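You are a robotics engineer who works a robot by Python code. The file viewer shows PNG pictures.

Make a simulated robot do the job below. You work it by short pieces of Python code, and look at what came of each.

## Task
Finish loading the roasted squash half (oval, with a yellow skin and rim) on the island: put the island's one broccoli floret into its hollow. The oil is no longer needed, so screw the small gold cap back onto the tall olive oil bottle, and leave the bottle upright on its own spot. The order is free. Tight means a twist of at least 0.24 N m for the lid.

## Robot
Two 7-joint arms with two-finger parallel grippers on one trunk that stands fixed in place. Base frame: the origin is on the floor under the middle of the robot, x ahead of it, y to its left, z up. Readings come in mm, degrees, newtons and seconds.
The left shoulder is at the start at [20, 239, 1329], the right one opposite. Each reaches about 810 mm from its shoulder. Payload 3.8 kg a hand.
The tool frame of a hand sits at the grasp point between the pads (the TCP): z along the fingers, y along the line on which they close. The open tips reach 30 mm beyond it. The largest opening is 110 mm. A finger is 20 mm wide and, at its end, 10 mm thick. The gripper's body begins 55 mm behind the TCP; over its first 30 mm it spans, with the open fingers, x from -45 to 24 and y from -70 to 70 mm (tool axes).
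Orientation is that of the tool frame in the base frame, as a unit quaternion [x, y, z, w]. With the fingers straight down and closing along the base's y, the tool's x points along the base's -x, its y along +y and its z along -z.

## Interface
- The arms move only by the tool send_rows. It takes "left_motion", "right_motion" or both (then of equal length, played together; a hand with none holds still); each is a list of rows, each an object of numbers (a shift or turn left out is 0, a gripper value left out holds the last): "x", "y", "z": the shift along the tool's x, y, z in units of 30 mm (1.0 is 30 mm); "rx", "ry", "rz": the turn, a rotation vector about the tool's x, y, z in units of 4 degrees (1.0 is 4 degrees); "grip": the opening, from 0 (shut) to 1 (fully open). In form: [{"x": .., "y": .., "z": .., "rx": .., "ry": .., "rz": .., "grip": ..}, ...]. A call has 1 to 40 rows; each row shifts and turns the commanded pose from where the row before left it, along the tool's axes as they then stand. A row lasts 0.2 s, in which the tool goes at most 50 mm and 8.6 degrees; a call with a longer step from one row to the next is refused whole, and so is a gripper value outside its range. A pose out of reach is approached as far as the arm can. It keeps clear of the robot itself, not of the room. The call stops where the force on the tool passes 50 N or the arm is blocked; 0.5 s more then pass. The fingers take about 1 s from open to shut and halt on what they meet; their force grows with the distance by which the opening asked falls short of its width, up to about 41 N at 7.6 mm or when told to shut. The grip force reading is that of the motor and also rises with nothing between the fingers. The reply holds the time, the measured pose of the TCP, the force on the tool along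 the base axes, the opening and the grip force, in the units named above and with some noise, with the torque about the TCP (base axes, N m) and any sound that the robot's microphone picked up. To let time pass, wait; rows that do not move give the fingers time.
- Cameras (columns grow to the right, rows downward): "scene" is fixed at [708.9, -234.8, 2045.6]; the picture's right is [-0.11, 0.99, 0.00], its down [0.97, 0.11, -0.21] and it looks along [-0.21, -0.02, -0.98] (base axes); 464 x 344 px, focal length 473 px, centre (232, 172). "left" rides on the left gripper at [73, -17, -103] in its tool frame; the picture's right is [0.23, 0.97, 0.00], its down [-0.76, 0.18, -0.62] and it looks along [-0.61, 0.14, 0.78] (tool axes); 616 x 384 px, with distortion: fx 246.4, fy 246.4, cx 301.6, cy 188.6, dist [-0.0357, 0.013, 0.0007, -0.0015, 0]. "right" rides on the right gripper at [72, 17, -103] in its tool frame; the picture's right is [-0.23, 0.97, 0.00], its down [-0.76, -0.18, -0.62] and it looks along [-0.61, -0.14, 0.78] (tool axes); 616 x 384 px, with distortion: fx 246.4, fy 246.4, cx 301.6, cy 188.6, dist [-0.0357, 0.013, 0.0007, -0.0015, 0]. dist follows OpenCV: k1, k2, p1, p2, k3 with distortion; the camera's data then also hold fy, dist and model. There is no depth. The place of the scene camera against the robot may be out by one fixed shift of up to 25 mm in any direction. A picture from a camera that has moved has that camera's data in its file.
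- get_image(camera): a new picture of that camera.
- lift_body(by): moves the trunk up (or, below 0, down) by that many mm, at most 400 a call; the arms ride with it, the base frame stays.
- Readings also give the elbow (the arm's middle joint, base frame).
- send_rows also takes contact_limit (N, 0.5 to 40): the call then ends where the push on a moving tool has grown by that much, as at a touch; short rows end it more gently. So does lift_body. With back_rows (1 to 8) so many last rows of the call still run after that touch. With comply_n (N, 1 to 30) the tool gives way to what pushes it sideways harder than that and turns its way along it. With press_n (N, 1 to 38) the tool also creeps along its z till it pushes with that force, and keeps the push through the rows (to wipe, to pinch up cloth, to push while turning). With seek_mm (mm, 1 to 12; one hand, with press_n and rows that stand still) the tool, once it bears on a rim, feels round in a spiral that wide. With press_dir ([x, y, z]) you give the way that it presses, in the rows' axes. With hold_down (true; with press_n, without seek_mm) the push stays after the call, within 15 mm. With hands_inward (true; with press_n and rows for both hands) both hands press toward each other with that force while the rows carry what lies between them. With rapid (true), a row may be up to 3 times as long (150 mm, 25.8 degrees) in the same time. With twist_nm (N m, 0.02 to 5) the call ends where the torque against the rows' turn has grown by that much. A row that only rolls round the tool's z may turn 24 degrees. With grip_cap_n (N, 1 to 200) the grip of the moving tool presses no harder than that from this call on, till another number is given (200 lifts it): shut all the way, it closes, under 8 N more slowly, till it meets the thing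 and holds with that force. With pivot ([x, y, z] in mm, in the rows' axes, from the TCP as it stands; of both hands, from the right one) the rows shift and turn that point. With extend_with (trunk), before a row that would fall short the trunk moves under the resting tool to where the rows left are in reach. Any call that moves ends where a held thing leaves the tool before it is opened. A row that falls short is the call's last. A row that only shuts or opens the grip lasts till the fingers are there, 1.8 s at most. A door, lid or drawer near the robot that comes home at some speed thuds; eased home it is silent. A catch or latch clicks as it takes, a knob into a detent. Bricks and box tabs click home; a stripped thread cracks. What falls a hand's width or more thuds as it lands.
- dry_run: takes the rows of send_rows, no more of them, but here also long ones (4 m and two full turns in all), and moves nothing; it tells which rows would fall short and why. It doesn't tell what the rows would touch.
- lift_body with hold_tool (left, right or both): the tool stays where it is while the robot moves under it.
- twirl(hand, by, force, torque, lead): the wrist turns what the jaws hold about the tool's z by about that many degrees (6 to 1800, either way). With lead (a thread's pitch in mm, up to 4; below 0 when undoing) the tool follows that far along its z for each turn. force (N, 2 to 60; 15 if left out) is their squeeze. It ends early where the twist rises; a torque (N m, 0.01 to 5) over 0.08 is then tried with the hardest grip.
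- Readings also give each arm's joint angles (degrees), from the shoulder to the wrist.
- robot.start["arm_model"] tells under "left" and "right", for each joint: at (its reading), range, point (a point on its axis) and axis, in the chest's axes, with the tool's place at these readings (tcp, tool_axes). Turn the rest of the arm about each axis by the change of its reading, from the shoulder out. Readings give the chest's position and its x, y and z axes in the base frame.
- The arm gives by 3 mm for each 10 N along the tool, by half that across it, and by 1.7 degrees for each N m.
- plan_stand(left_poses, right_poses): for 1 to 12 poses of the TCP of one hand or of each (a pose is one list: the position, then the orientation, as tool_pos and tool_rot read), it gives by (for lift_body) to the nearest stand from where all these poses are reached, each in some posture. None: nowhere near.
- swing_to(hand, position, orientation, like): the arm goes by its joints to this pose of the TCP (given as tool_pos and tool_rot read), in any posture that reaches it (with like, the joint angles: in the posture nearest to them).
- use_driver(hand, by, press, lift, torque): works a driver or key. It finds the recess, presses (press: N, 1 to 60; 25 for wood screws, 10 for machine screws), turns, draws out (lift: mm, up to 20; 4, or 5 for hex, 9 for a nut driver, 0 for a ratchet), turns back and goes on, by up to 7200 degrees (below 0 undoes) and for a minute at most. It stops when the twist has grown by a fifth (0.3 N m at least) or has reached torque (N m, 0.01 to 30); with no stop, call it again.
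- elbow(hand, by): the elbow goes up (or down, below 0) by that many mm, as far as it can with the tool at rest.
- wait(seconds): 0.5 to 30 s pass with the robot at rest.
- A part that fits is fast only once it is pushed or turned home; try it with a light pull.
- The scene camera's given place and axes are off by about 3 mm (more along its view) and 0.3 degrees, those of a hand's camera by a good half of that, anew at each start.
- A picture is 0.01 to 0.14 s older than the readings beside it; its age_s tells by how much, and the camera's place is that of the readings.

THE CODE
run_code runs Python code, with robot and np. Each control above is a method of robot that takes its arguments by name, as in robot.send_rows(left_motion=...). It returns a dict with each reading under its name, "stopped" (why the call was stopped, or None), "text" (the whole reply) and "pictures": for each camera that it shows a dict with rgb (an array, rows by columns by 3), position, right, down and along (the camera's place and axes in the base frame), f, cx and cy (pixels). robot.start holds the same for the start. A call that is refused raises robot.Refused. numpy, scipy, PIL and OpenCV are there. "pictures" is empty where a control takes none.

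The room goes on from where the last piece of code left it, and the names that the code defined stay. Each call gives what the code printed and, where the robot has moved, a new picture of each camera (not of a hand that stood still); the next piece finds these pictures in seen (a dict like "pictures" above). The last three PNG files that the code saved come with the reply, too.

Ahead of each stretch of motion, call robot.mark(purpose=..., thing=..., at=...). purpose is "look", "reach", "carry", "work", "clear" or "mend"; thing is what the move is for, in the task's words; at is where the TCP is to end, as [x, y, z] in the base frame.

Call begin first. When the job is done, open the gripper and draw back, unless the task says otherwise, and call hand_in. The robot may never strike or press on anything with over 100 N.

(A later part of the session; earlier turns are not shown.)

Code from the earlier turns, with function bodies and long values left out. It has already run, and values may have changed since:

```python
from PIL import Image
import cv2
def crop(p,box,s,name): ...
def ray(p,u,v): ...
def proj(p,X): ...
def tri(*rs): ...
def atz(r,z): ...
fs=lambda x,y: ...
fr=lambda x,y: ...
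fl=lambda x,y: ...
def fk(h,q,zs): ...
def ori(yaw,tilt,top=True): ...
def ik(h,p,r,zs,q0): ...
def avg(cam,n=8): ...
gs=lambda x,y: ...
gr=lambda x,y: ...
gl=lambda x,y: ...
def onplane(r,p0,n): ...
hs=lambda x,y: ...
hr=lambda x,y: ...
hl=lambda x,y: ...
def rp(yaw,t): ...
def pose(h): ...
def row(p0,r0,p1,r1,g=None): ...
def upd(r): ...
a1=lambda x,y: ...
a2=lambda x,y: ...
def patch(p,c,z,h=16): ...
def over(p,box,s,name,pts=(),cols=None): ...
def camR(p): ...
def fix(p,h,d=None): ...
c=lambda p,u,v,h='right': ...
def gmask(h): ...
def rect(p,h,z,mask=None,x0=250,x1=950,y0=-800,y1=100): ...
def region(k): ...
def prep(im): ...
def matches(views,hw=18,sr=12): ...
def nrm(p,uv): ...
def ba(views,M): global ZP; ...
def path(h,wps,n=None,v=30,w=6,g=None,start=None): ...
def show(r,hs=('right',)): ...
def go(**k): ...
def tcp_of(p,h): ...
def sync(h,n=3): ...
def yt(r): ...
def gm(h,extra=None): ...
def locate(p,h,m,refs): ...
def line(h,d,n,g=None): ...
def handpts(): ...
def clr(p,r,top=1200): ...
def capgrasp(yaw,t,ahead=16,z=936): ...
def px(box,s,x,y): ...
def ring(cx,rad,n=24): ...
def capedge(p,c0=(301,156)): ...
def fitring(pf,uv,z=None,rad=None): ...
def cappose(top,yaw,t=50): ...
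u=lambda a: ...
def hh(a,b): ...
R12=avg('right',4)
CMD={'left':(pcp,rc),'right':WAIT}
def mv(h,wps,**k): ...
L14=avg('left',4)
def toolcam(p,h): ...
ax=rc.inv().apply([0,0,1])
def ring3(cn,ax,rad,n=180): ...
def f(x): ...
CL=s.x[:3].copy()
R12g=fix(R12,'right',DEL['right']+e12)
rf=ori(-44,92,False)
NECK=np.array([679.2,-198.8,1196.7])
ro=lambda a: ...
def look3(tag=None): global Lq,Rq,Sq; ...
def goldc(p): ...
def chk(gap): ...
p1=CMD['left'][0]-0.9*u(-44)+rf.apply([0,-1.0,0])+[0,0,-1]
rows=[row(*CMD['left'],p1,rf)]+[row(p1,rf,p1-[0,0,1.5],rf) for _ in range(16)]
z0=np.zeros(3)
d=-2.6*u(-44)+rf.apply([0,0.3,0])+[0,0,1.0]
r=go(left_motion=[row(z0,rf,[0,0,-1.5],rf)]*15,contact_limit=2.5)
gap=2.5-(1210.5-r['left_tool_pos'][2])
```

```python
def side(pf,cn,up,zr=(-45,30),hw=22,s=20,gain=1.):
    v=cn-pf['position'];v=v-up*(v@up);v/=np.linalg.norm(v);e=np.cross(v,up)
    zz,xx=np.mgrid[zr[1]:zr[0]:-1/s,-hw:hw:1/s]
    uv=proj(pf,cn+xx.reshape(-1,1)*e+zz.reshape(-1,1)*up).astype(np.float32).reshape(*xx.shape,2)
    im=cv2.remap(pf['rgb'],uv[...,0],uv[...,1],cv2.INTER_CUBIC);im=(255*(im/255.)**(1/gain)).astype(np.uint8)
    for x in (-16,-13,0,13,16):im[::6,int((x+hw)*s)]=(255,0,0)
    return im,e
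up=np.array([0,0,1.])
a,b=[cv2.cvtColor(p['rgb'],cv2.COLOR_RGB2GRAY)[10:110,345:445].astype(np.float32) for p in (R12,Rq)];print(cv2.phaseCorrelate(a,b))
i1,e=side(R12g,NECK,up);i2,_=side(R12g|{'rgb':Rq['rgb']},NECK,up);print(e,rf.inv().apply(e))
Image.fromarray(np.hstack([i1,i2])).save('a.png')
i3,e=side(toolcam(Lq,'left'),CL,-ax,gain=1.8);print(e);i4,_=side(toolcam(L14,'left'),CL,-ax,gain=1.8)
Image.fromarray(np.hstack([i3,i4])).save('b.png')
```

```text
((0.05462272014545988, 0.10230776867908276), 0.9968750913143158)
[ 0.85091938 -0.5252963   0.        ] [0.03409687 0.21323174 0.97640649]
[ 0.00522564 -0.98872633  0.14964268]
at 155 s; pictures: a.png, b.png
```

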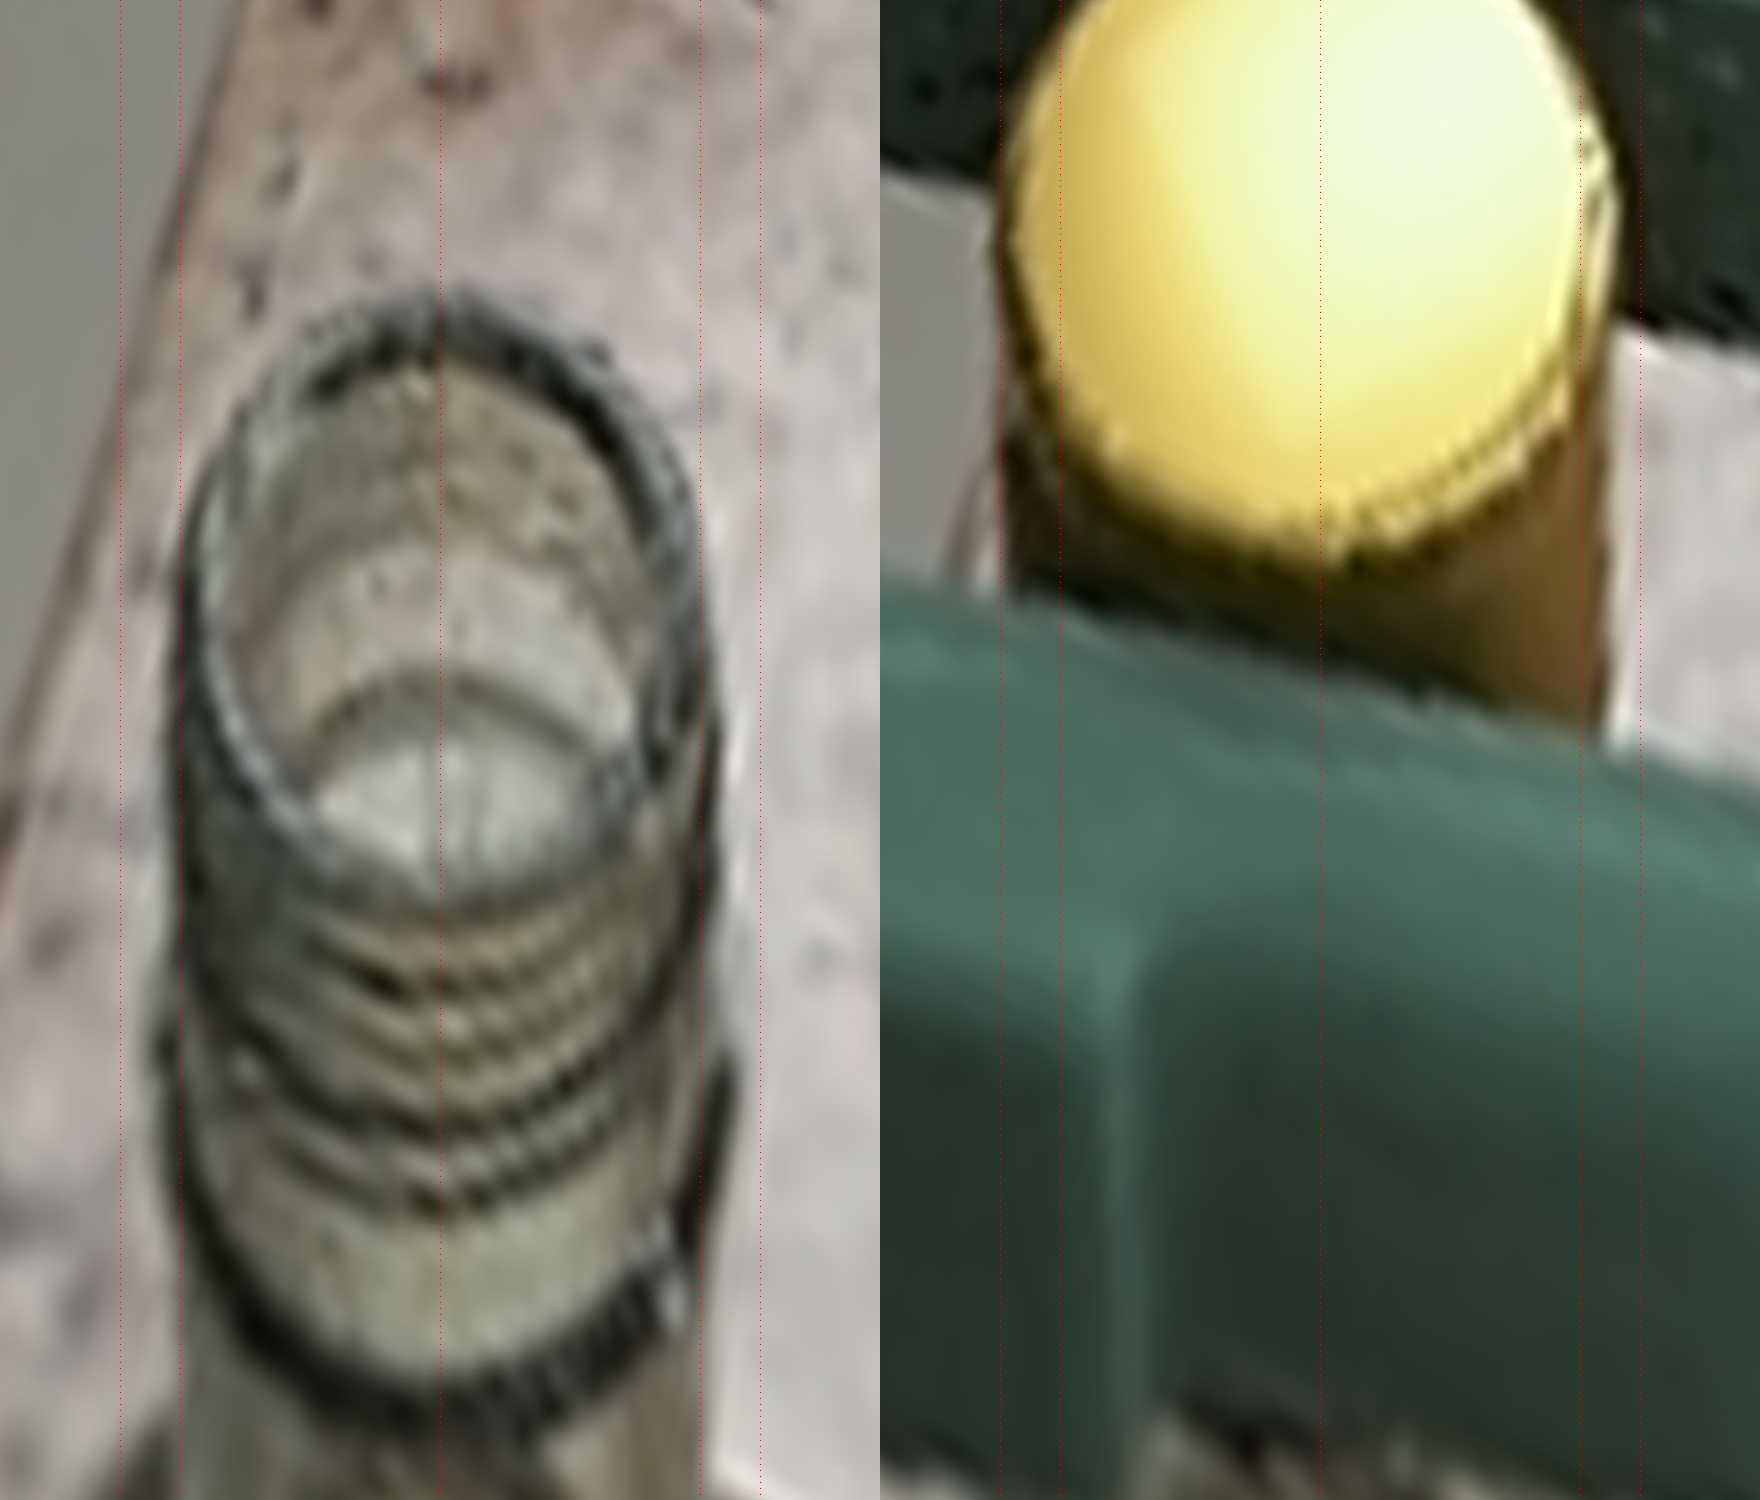

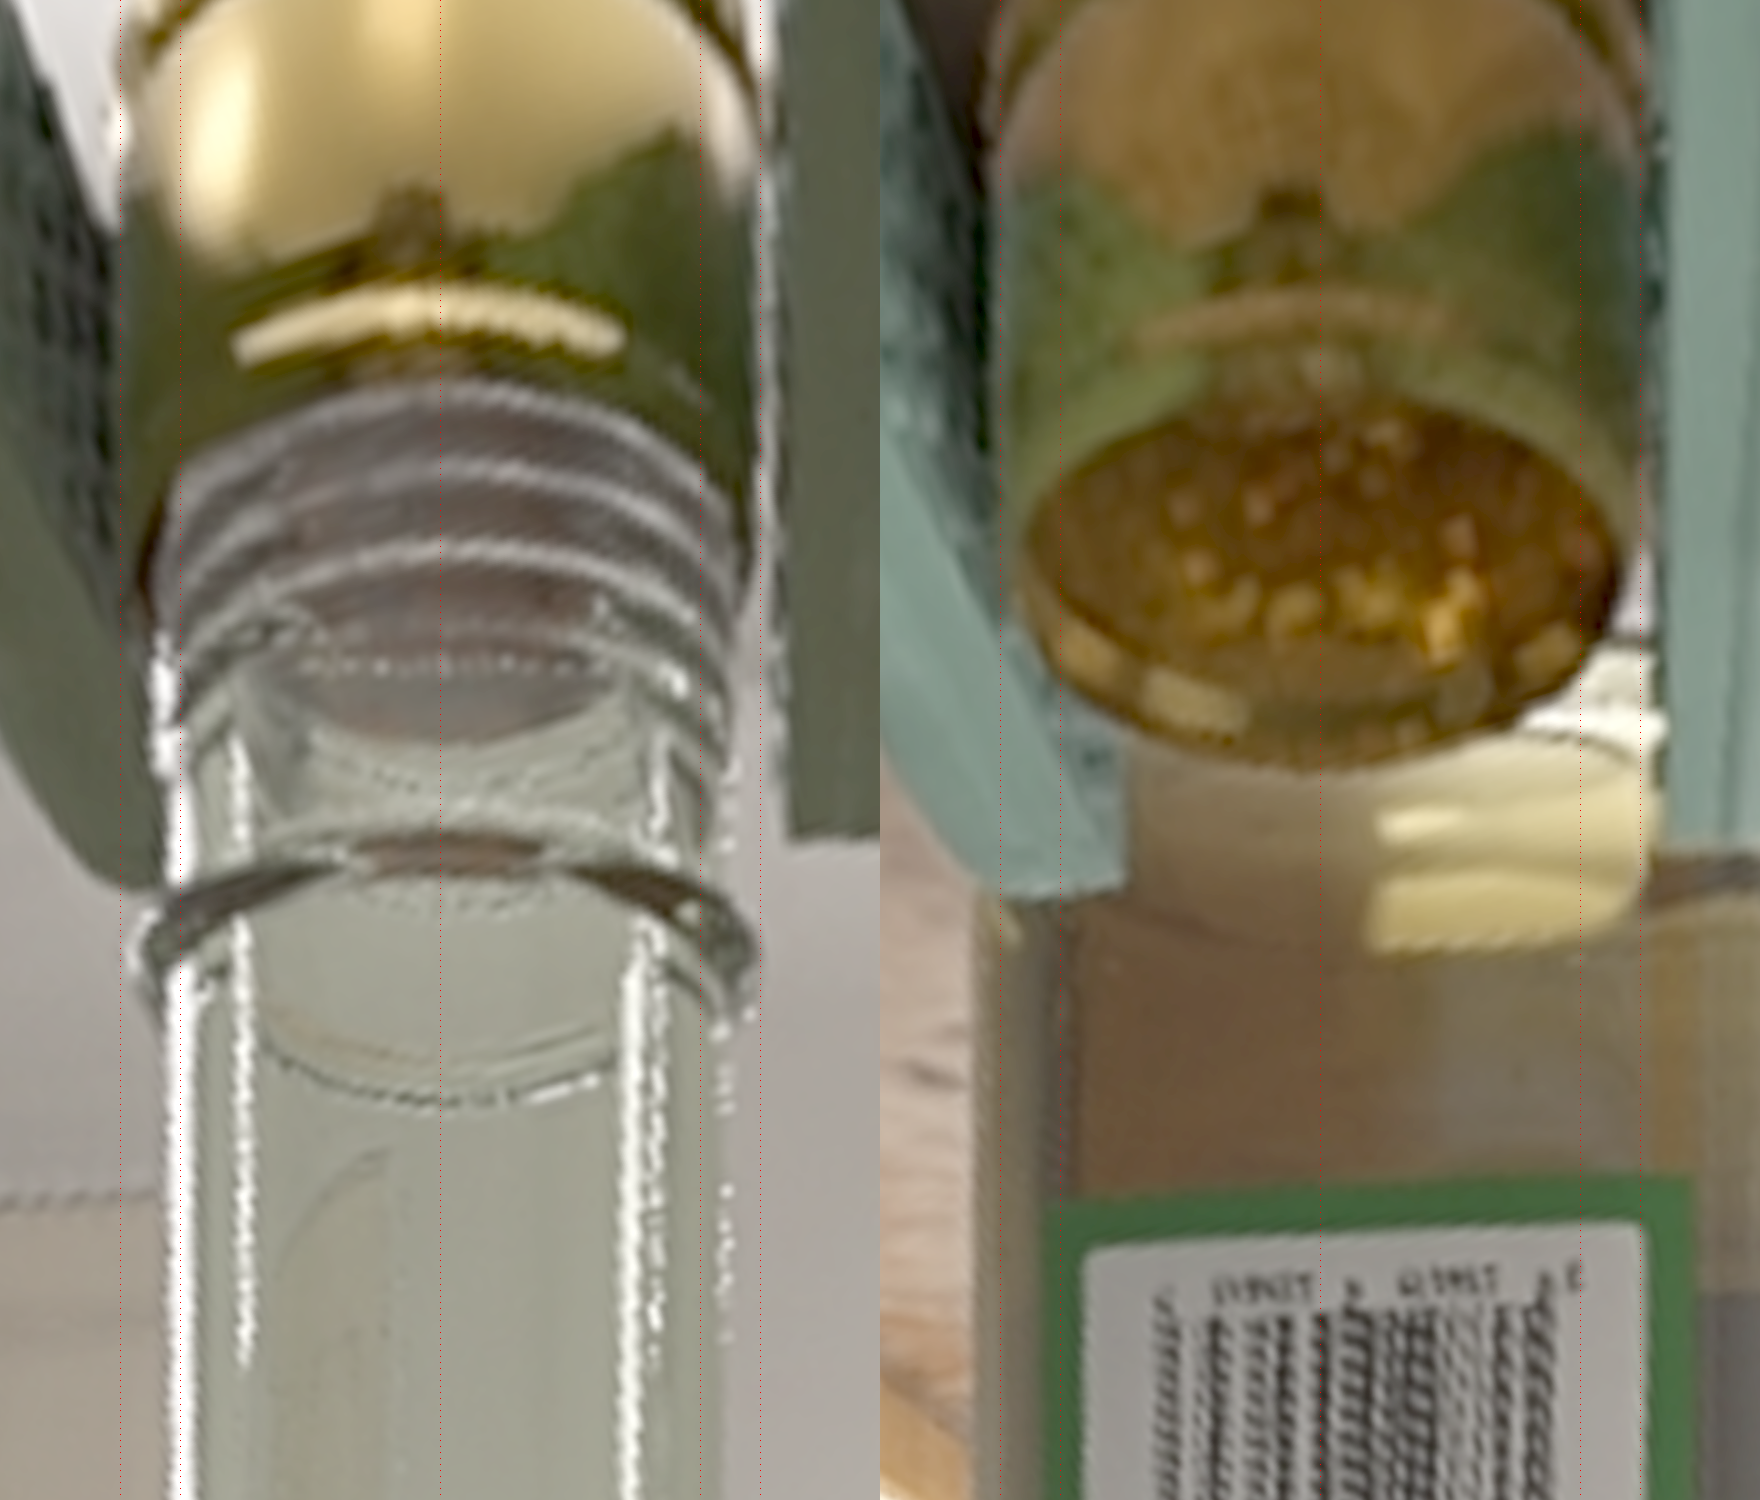

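```python
d=0.9*u(-44)+rf.apply([0,-0.15,0])+[0,0,0.3]
r=go(left_motion=[row(z0,rf,d,rf),{}]+[row(z0,rf,[0,0,-1.3],rf)]*15,contact_limit=3.5)
def chk2():
    look3()
    i2,_=side(R12g|{'rgb':Rq['rgb']},NECK,up,zr=(-30,30));i3,e=side(toolcam(Lq,'left'),CL,-ax,gain=1.8,zr=(-30,30))
    Image.fromarray(np.hstack([i2,i3])).save('a.png')
chk2()
```

```text
stopped: stopped in row 15 (left hand): the force on the tool changed by as much as was asked; the commanded pose now lies on the row's line, as far along as the tool got
left [677.3, -197.2, 1189.8] yaw -44.0 tilt 91.9 F [1.1, -0.5, 0.5] T [-0.04, -0.03, -0.01] open 31.8 12.0 [90.1, -11.7, -79.7, 39.2, -153.0, 7.8, -125.6]
   left joints allow a turn about the tool's z of: [60.0, -360.0]
   stopped in row 15 (left hand): the force on the tool changed by as much as was asked; the commanded pose now lies on the row's line, as far along as the tool got
at 162 s; pictures: scene, left, a.png
```

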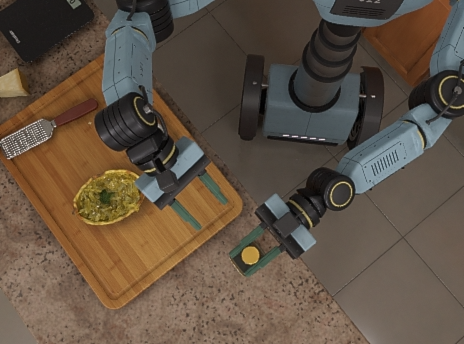

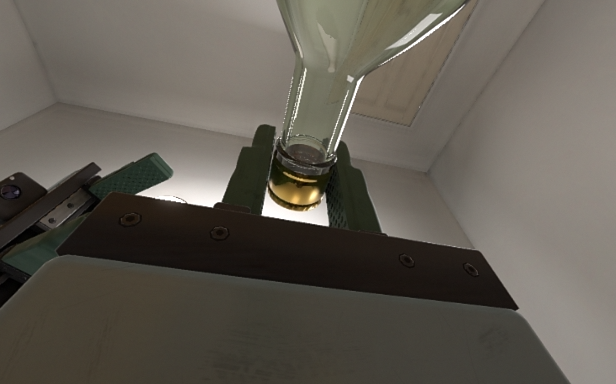

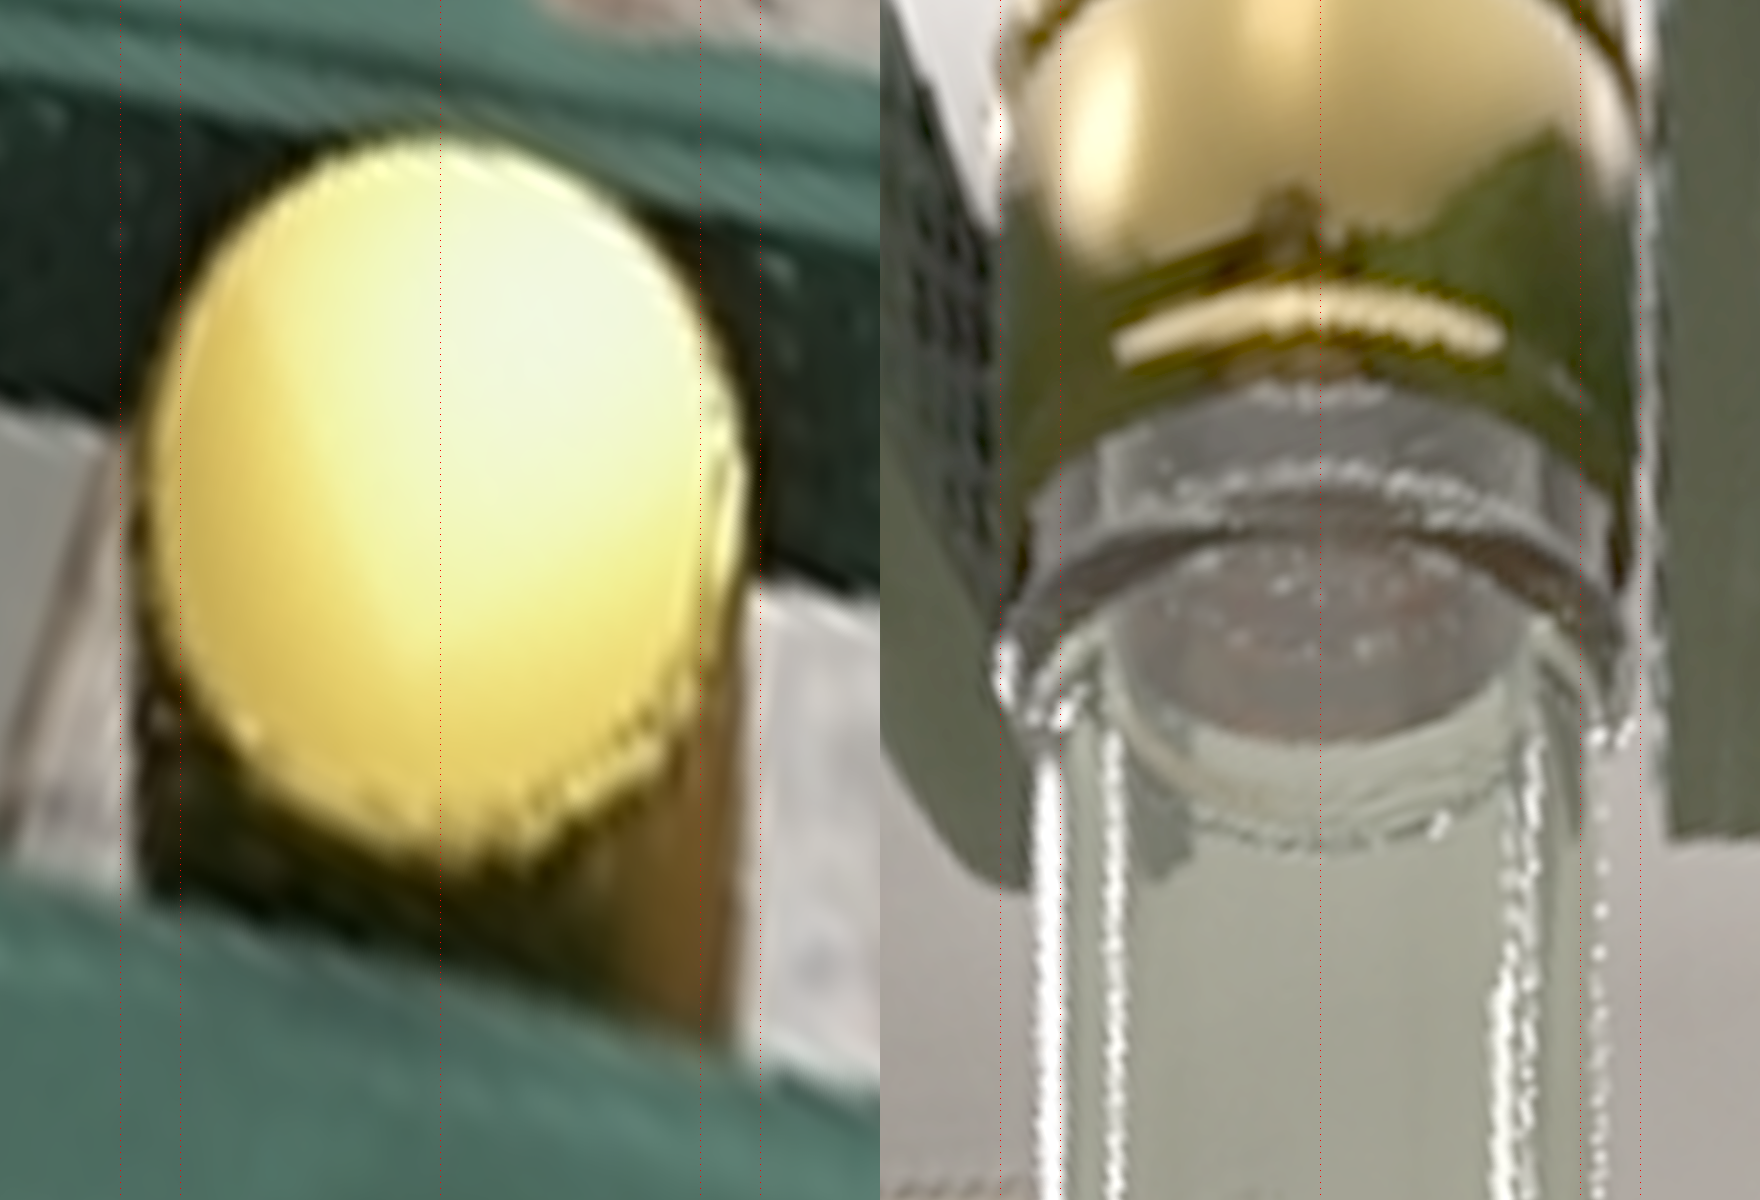

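```python
CMD['left']=(np.array([677.3,-197.2,1189.8]),rf)
RT=toolcam(R12,'right')
capc=np.array([679.4,-198.9,1192.5])
in_tool=RT['position']+camR(RT)@(camR(R12g).T@(capc-R12g['position']))
AX=CMD['right'][0]+CMD['right'][1].apply(in_tool);print(AX)
TH=58;DZ=8
def gp(yaw,c_=None):
    r=ori(yaw,TH);return (AX if c_ is None else c_)-r.apply([0,0,DZ]),r
YA,YB=60,-52
rl=ori(-43.1,90,False);pl=np.array([677.3,-197.2,1055])+6.4*u(-44)-7*u(-43.1)
sv=dict(CMD)
ll=[{'grip':0.78}]+mv('left',[(pl,rl)],n=8)+[{}]*3
rr=[{}]*4+mv('right',[gp(YA)],n=8)
seq=[gp(y) for y in np.linspace(YA,YB,9)];seq+=seq[-2::-1]
ex=[row(*a,*b) for a,b in zip(seq,seq[1:])]
t=robot.dry_run(left_motion=ll+[{}]*len(ex),right_motion=rr+ex)['text'];print(t)
if t=='every row is in reach':
    robot.mark(purpose='reach',thing='olive oil bottle and its small gold cap',at=pl.round(1).tolist())
    go(left_motion=ll,right_motion=rr)
    look3()
    upR=ori(0,TH).inv().apply(up)
    over(toolcam(Rq,'right'),(220,100,390,230),6,'a.png',[ring3(np.array([0,0,DZ])+9.5*upR,upR,15.4,36)])
    i3,e=side(toolcam(Lq,'left'),np.array([0,0.4,7]),np.array([-1.,0,0]),gain=1.5,zr=(-60,30),hw=50,s=10);Image.fromarray(i3).save('b.png')
    crop(Sq,(200,190,320,300),8,'c.png')
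else: CMD=sv
```

```text
[ 680.47485402 -197.80758142 1192.69643189]
every row is in reach
stopped: None
left [677.5, -195.0, 1057.5] yaw -42.9 tilt 90.2 F [-0.5, -0.5, -0.3] T [-0.06, -0.06, -0.02] open 85.4 0.1 [70.7, -15.5, -61.3, 35.1, -164.0, 3.1, -144.3]
right [675.0, -205.2, 1196.2] yaw 59.6 tilt 57.8 F [-0.3, 0.0, 1.0] T [0.01, -0.02, 0.01] open 50.8 0.1 [98.8, 28.7, -73.0, 40.5, -58.6, 69.6, -48.8]
   left joints allow a turn about the tool's z of: [30.0, -100.0]
   right joints allow a turn about the tool's z of: [230.0, -120.0]
at 170 s; pictures: scene, right, left, a.png, b.png, c.png
```

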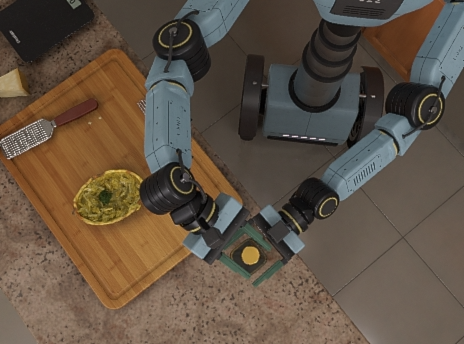

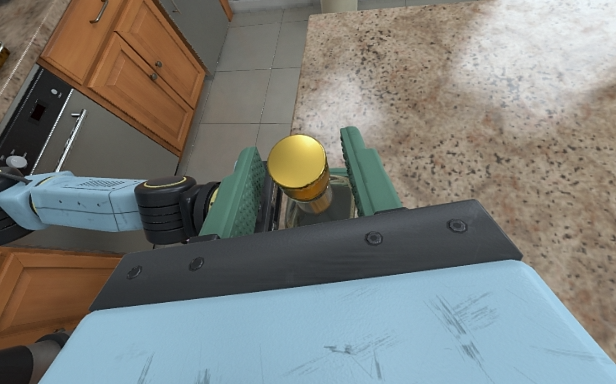

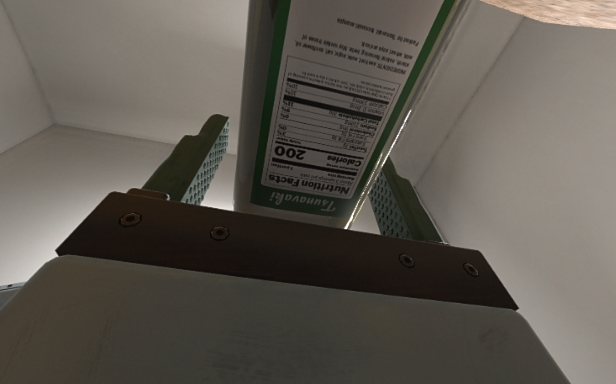

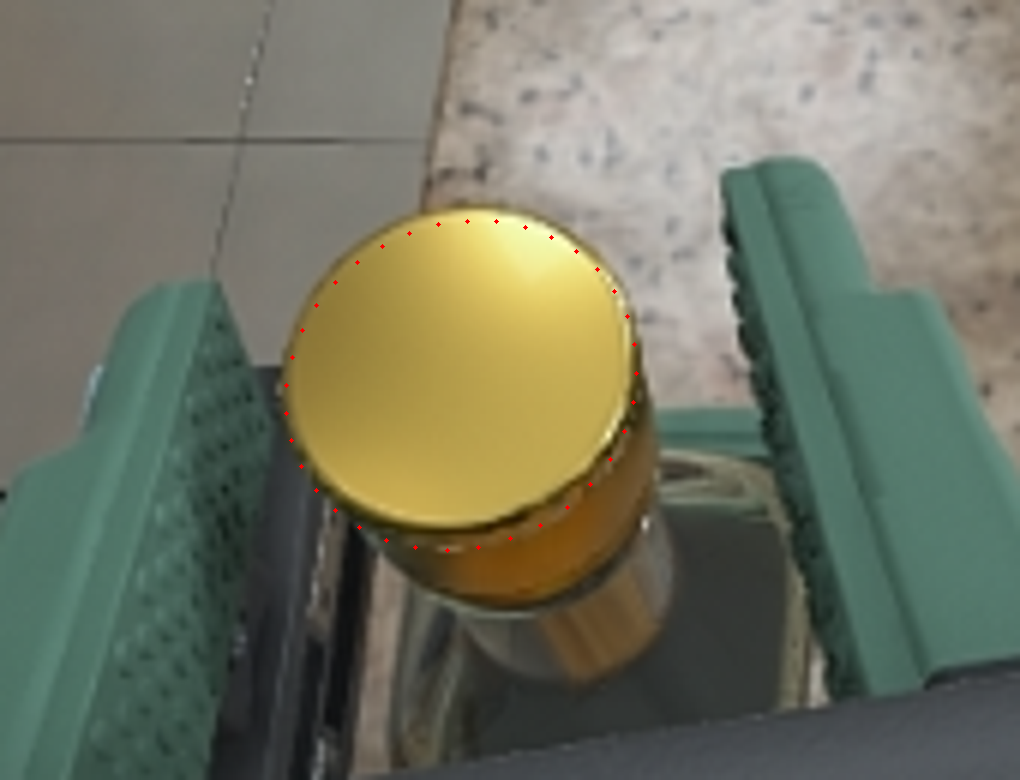

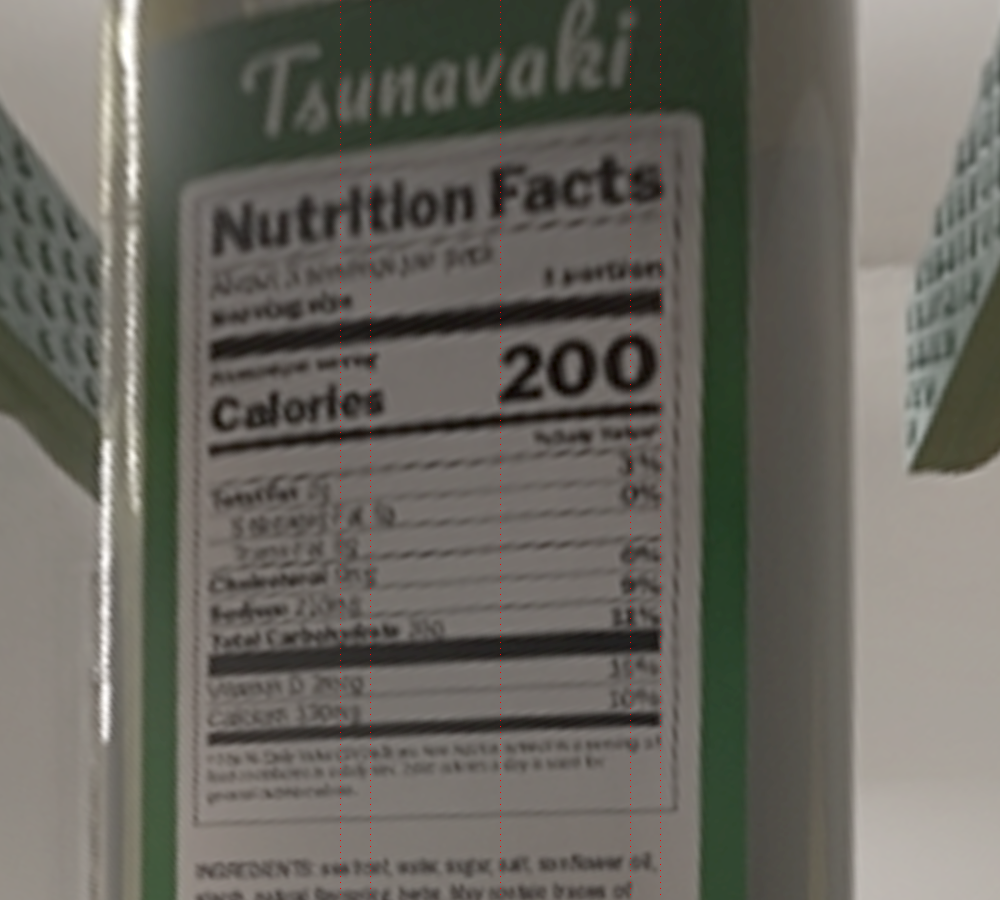

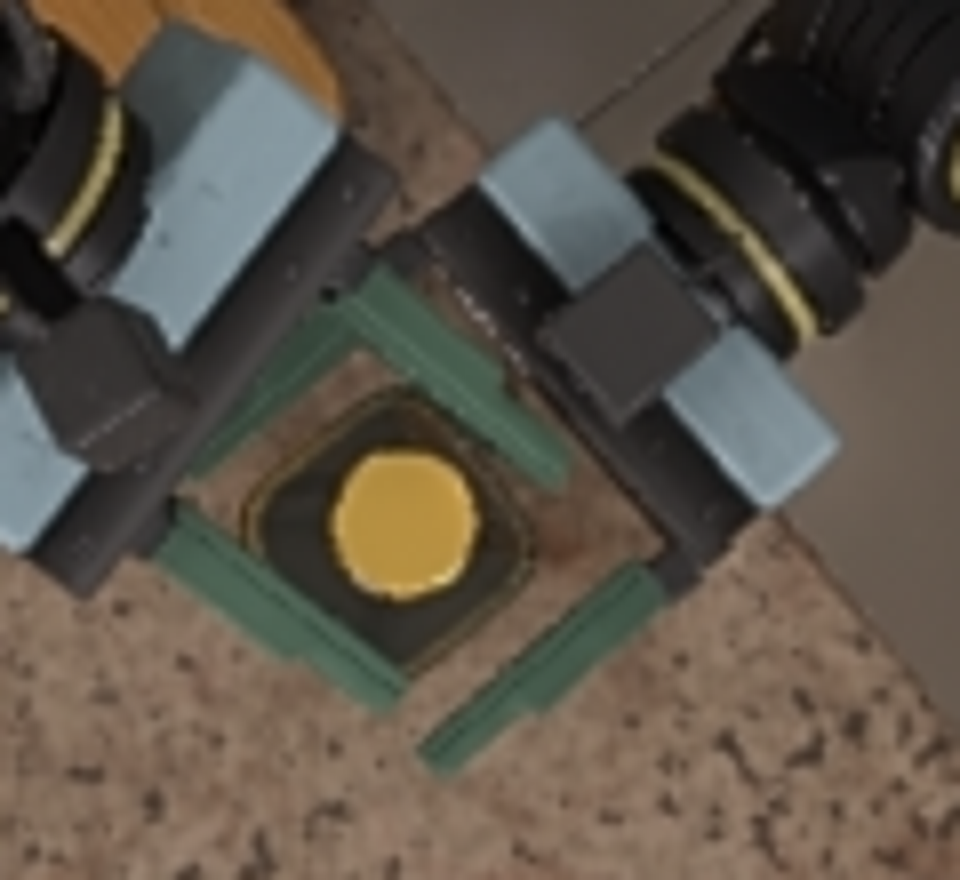

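```python
r=go(left_motion=[{'grip':0}],grip_cap_n=35)
def capt(p,c0=(297,161),rad=14.95):
    pf=toolcam(p,'right');W=ori(0,TH).as_matrix()
    pf['position']=W@pf['position'];pf['right'],pf['down'],pf['along']=(W@camR(pf)).T
    return fitring(pf,capedge(p,c0),rad=rad),fitring(pf,capedge(p,c0),z=5.3)
print('before',capt(Rq),goldc(Sq));look3();print('after',capt(Rq),goldc(Sq),'nominal',ori(0,TH).apply([0,0,DZ])+[0,0,9.5])
over(toolcam(Rq,'right'),(220,100,390,230),6,'a.png',[ring3(np.array([0,0,DZ])+9.5*upR,upR,15.4,36)])
```

```text
stopped: None
left [677.2, -195.4, 1057.7] yaw -43.0 tilt 90.1 F [-0.9, -1.4, -0.3] T [0.02, -0.03, 0.03] open 61.5 23.8 [70.8, -15.5, -61.3, 35.1, -164.0, 3.1, -144.3]
   left joints allow a turn about the tool's z of: [30.0, -100.0]
before ((array([ 8.09, -0.18,  5.68]), 0.17), (array([ 8.29, -0.12, 14.99]), 0.17)) (np.float64(250.11995920288717), np.float64(255.0426800564883), np.float64(9.007971813120417))
after ((array([ 9.02, -0.3 ,  5.72]), 0.16), (array([ 9.24, -0.23, 15.  ]), 0.17)) (np.float64(250.21521073699083), np.float64(255.26724746880151), np.float64(9.006204816533629)) nominal [6.78438477 0.         5.26064589]
at 175 s; pictures: scene, left, a.png
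```

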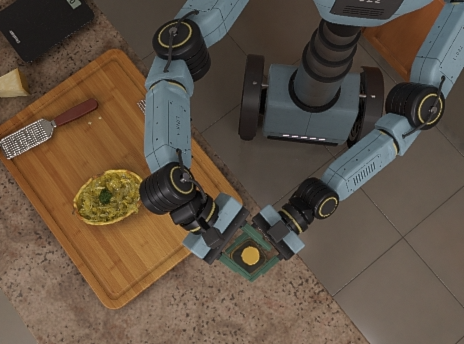

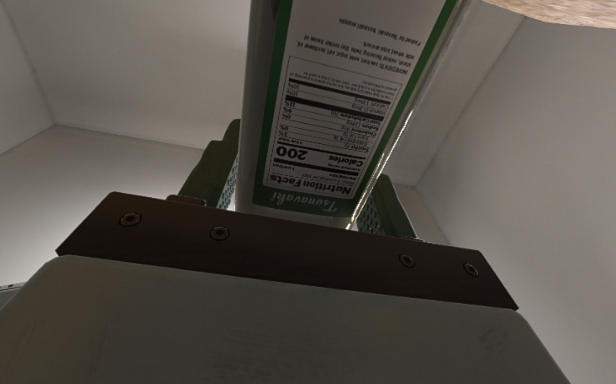

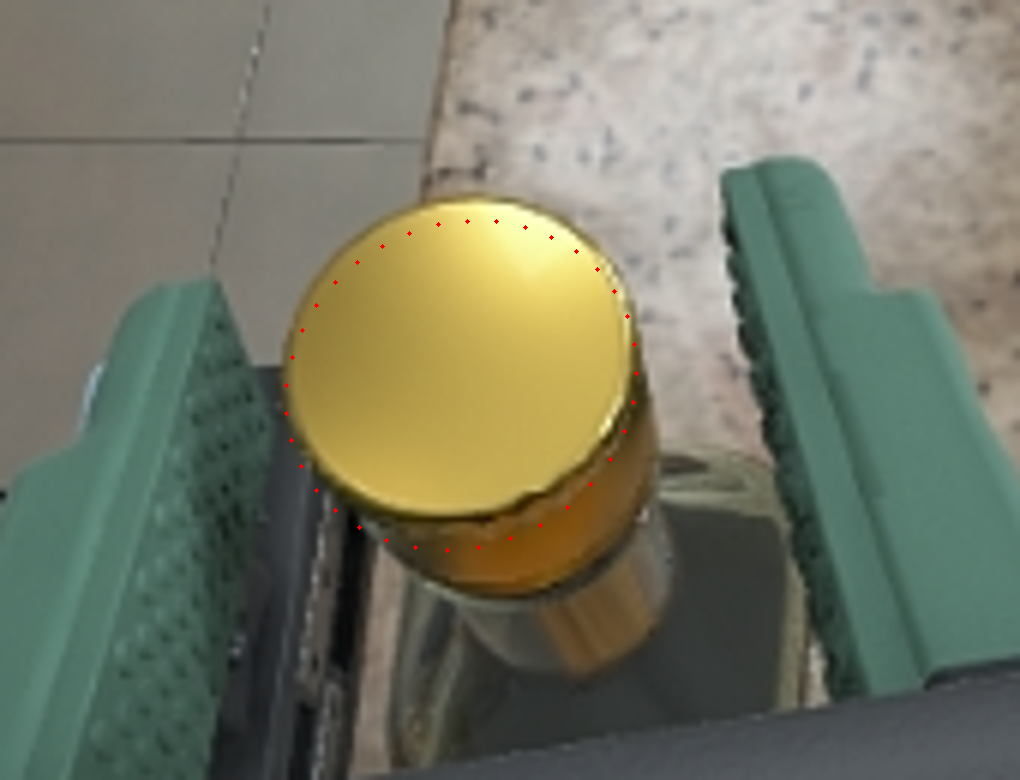

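```python
PIV=ori(0,TH).inv().apply([9.0,0,-4])
def turnrows(deg,n,g=None):
    w=upR*deg/n/4;o={'rx':float(w[0]),'ry':float(w[1]),'rz':float(w[2])}
    if g is not None:o['grip']=g
    return [dict(o) for _ in range(n)]
robot.mark(purpose='work',thing='small gold cap',at=gp(YB)[0].round(1).tolist())
r=go(right_motion=[{'grip':0}],grip_cap_n=20)
if 29<r['right_opening']<34:
    r=go(right_motion=turnrows(-112,20),pivot=PIV.tolist(),twist_nm=0.35,press_n=3,press_dir=(-upR).tolist());show(r,['left'])
def chk3():
    look3();print(capt(Rq),goldc(Sq))
    over(toolcam(Rq,'right'),(220,100,390,230),6,'a.png',[ring3(PIV+9.5*upR,upR,15.4,36)])
chk3()
```

```text
stopped: None
right [674.1, -204.3, 1199.4] yaw 60.0 tilt 58.0 F [0.4, -1.0, 0.9] T [0.0, -0.01, -0.01] open 31.8 19.0 [99.0, 28.4, -72.8, 39.7, -58.5, 70.2, -49.4]
   right joints allow a turn about the tool's z of: [230.0, -120.0]
stopped: None
right [673.2, -188.9, 1194.7] yaw -52.2 tilt 58.3 F [0.3, -2.8, 3.4] T [0.06, 0.09, 0.02] open 31.8 19.2 [110.0, 2.3, -105.1, 41.9, -124.8, 93.3, 85.4]
   right joints allow a turn about the tool's z of: [90.0, -260.0]
stopped: None
left [677.1, -194.7, 1057.7] yaw -43.2 tilt 90.6 F [-1.2, 0.1, 1.9] T [-0.17, -0.24, -0.07] open 61.5 32.3 [70.4, -15.7, -60.6, 35.0, -164.5, 2.6, -144.6]
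   right joints allow a turn about the tool's z of: [90.0, -260.0]
((array([8.57, 0.02, 7.48]), 0.14), (array([ 9.7 ,  0.39, 15.24]), 0.14)) (np.float64(250.42183503836318), np.float64(255.1276374680307), np.float64(8.92490145148011))
at 181 s; pictures: scene, right, left, a.png
```

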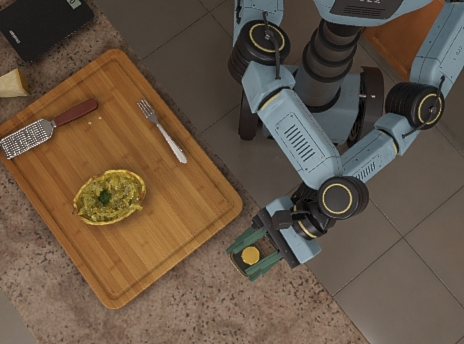

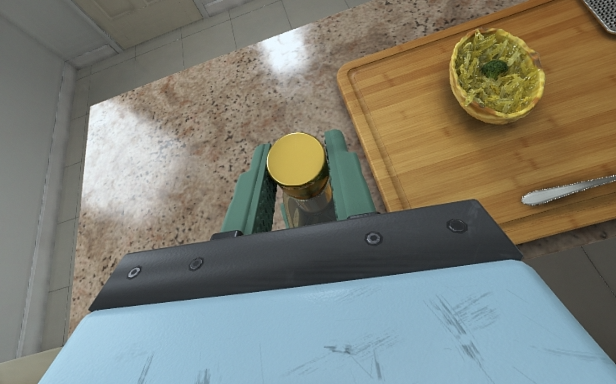

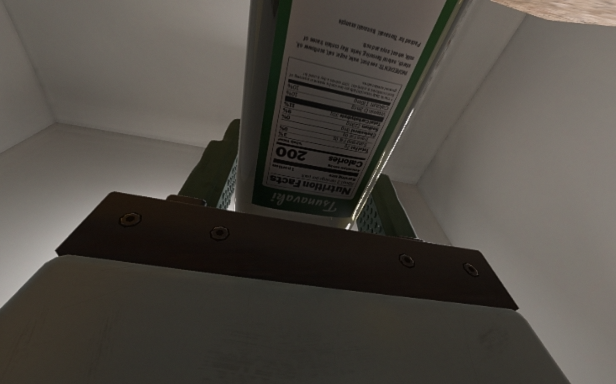

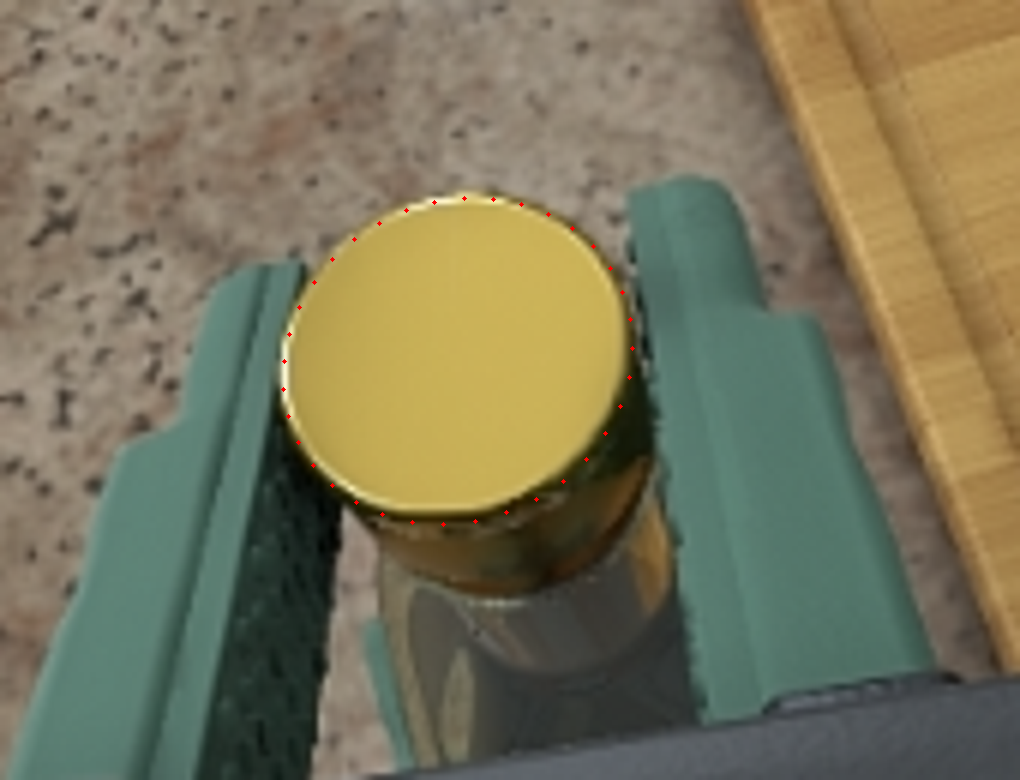

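```python
r=go(right_motion=[{'grip':0.41}]+turnrows(112,14),pivot=PIV.tolist());show(r,['left'])
chk3()
```

```text
stopped: None
right [676.6, -205.4, 1193.2] yaw 59.5 tilt 58.2 F [-0.2, 0.9, 0.5] T [0.02, 0.0, -0.01] open 45.9 0.1 [98.2, 28.8, -72.5, 40.5, -58.8, 69.3, -49.5]
   right joints allow a turn about the tool's z of: [230.0, -120.0]
stopped: None
left [677.0, -195.3, 1057.6] yaw -43.2 tilt 90.2 F [-0.6, -0.1, 2.3] T [-0.02, -0.1, 0.02] open 61.5 32.6 [70.6, -15.6, -61.0, 35.0, -164.2, 2.9, -144.4]
   right joints allow a turn about the tool's z of: [230.0, -120.0]
((array([9.08, 1.49, 7.73]), 0.15), (array([10.35,  1.93, 15.27]), 0.15)) (np.float64(250.1606987589914), np.float64(255.07959845071537), np.float64(8.974339385281946))
at 190 s; pictures: scene, right, left, a.png
```

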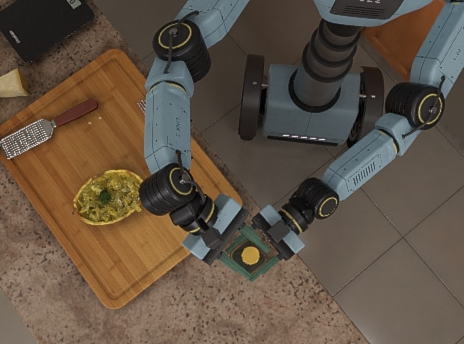

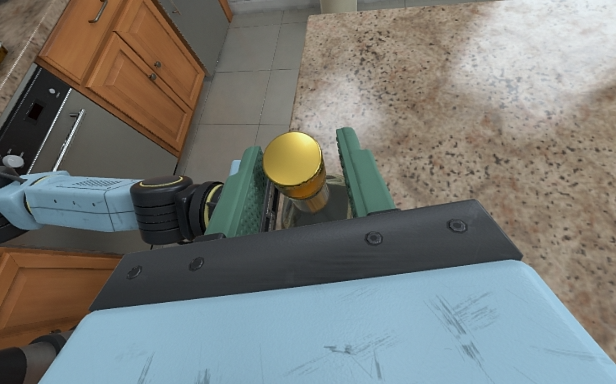

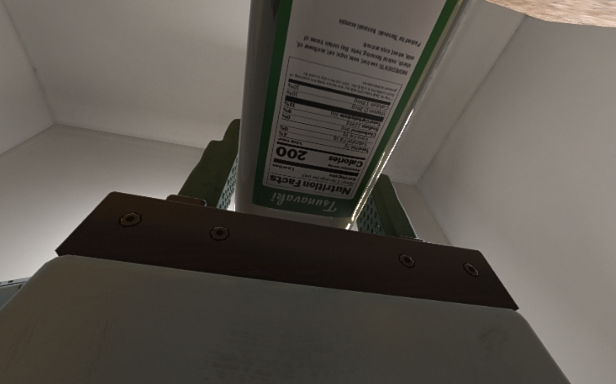

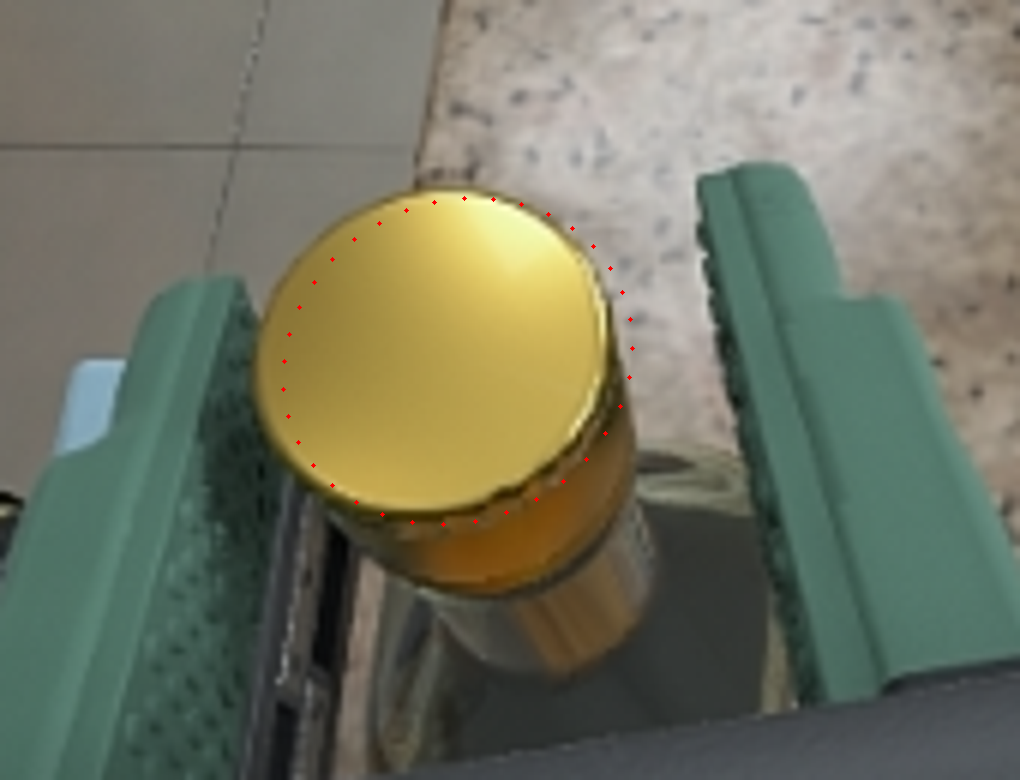

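```python
def regrip(d):
    o=ori(0,TH);return go(right_motion=[row(z0,o,d,o,0.36),{'grip':0}])
r=regrip([0,1.3,1.5])
if 29<r['right_opening']<34:
    r=go(right_motion=turnrows(-112,20),pivot=PIV.tolist(),twist_nm=0.35,press_n=2.5,press_dir=(-upR).tolist());show(r,['left'])
    if r['stopped'] is None and abs(r['right_torque'][2])<0.12:
        r=go(right_motion=[{'grip':0.41}]+turnrows(112,14),pivot=PIV.tolist());show(r,['left'])
chk3()
```

```text
stopped: None
right [674.8, -203.4, 1192.0] yaw 59.5 tilt 58.2 F [1.0, 0.1, -0.3] T [0.03, 0.06, -0.04] open 31.4 19.4 [98.1, 29.4, -72.5, 42.0, -59.0, 68.8, -48.7]
   right joints allow a turn about the tool's z of: [230.0, -120.0]
stopped: None
right [673.3, -190.0, 1192.5] yaw -52.1 tilt 58.4 F [3.3, -1.9, 3.6] T [-0.13, 0.09, 0.03] open 31.4 18.6 [109.6, 2.8, -104.3, 42.7, -125.6, 93.6, 85.6]
   right joints allow a turn about the tool's z of: [90.0, -260.0]
stopped: None
left [676.4, -195.7, 1056.8] yaw -43.0 tilt 90.6 F [-3.3, 0.3, 3.1] T [-0.07, -0.28, -0.1] open 61.5 32.4 [70.2, -15.7, -60.1, 35.1, -164.9, 2.6, -144.8]
   right joints allow a turn about the tool's z of: [90.0, -260.0]
stopped: None
right [671.7, -205.0, 1188.8] yaw 60.0 tilt 58.1 F [-0.8, 0.4, 0.2] T [0.0, 0.01, -0.01] open 45.8 0.0 [97.3, 29.6, -71.1, 42.4, -59.9, 69.3, -48.8]
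   right joints allow a turn about the tool's z of: [230.0, -120.0]
stopped: None
left [676.6, -196.0, 1056.7] yaw -43.0 tilt 90.3 F [0.3, -0.8, 2.4] T [-0.11, -0.08, -0.02] open 61.5 32.7 [70.5, -15.6, -60.8, 35.0, -164.3, 2.7, -144.5]
   right joints allow a turn about the tool's z of: [230.0, -120.0]
((array([10.6 , -1.22,  9.12]), 0.19), (array([12.67, -0.62, 15.46]), 0.19)) (np.float64(250.2885304659498), np.float64(255.17765310892938), np.float64(9.03901441450645))
at 203 s; pictures: scene, right, left, a.png
```

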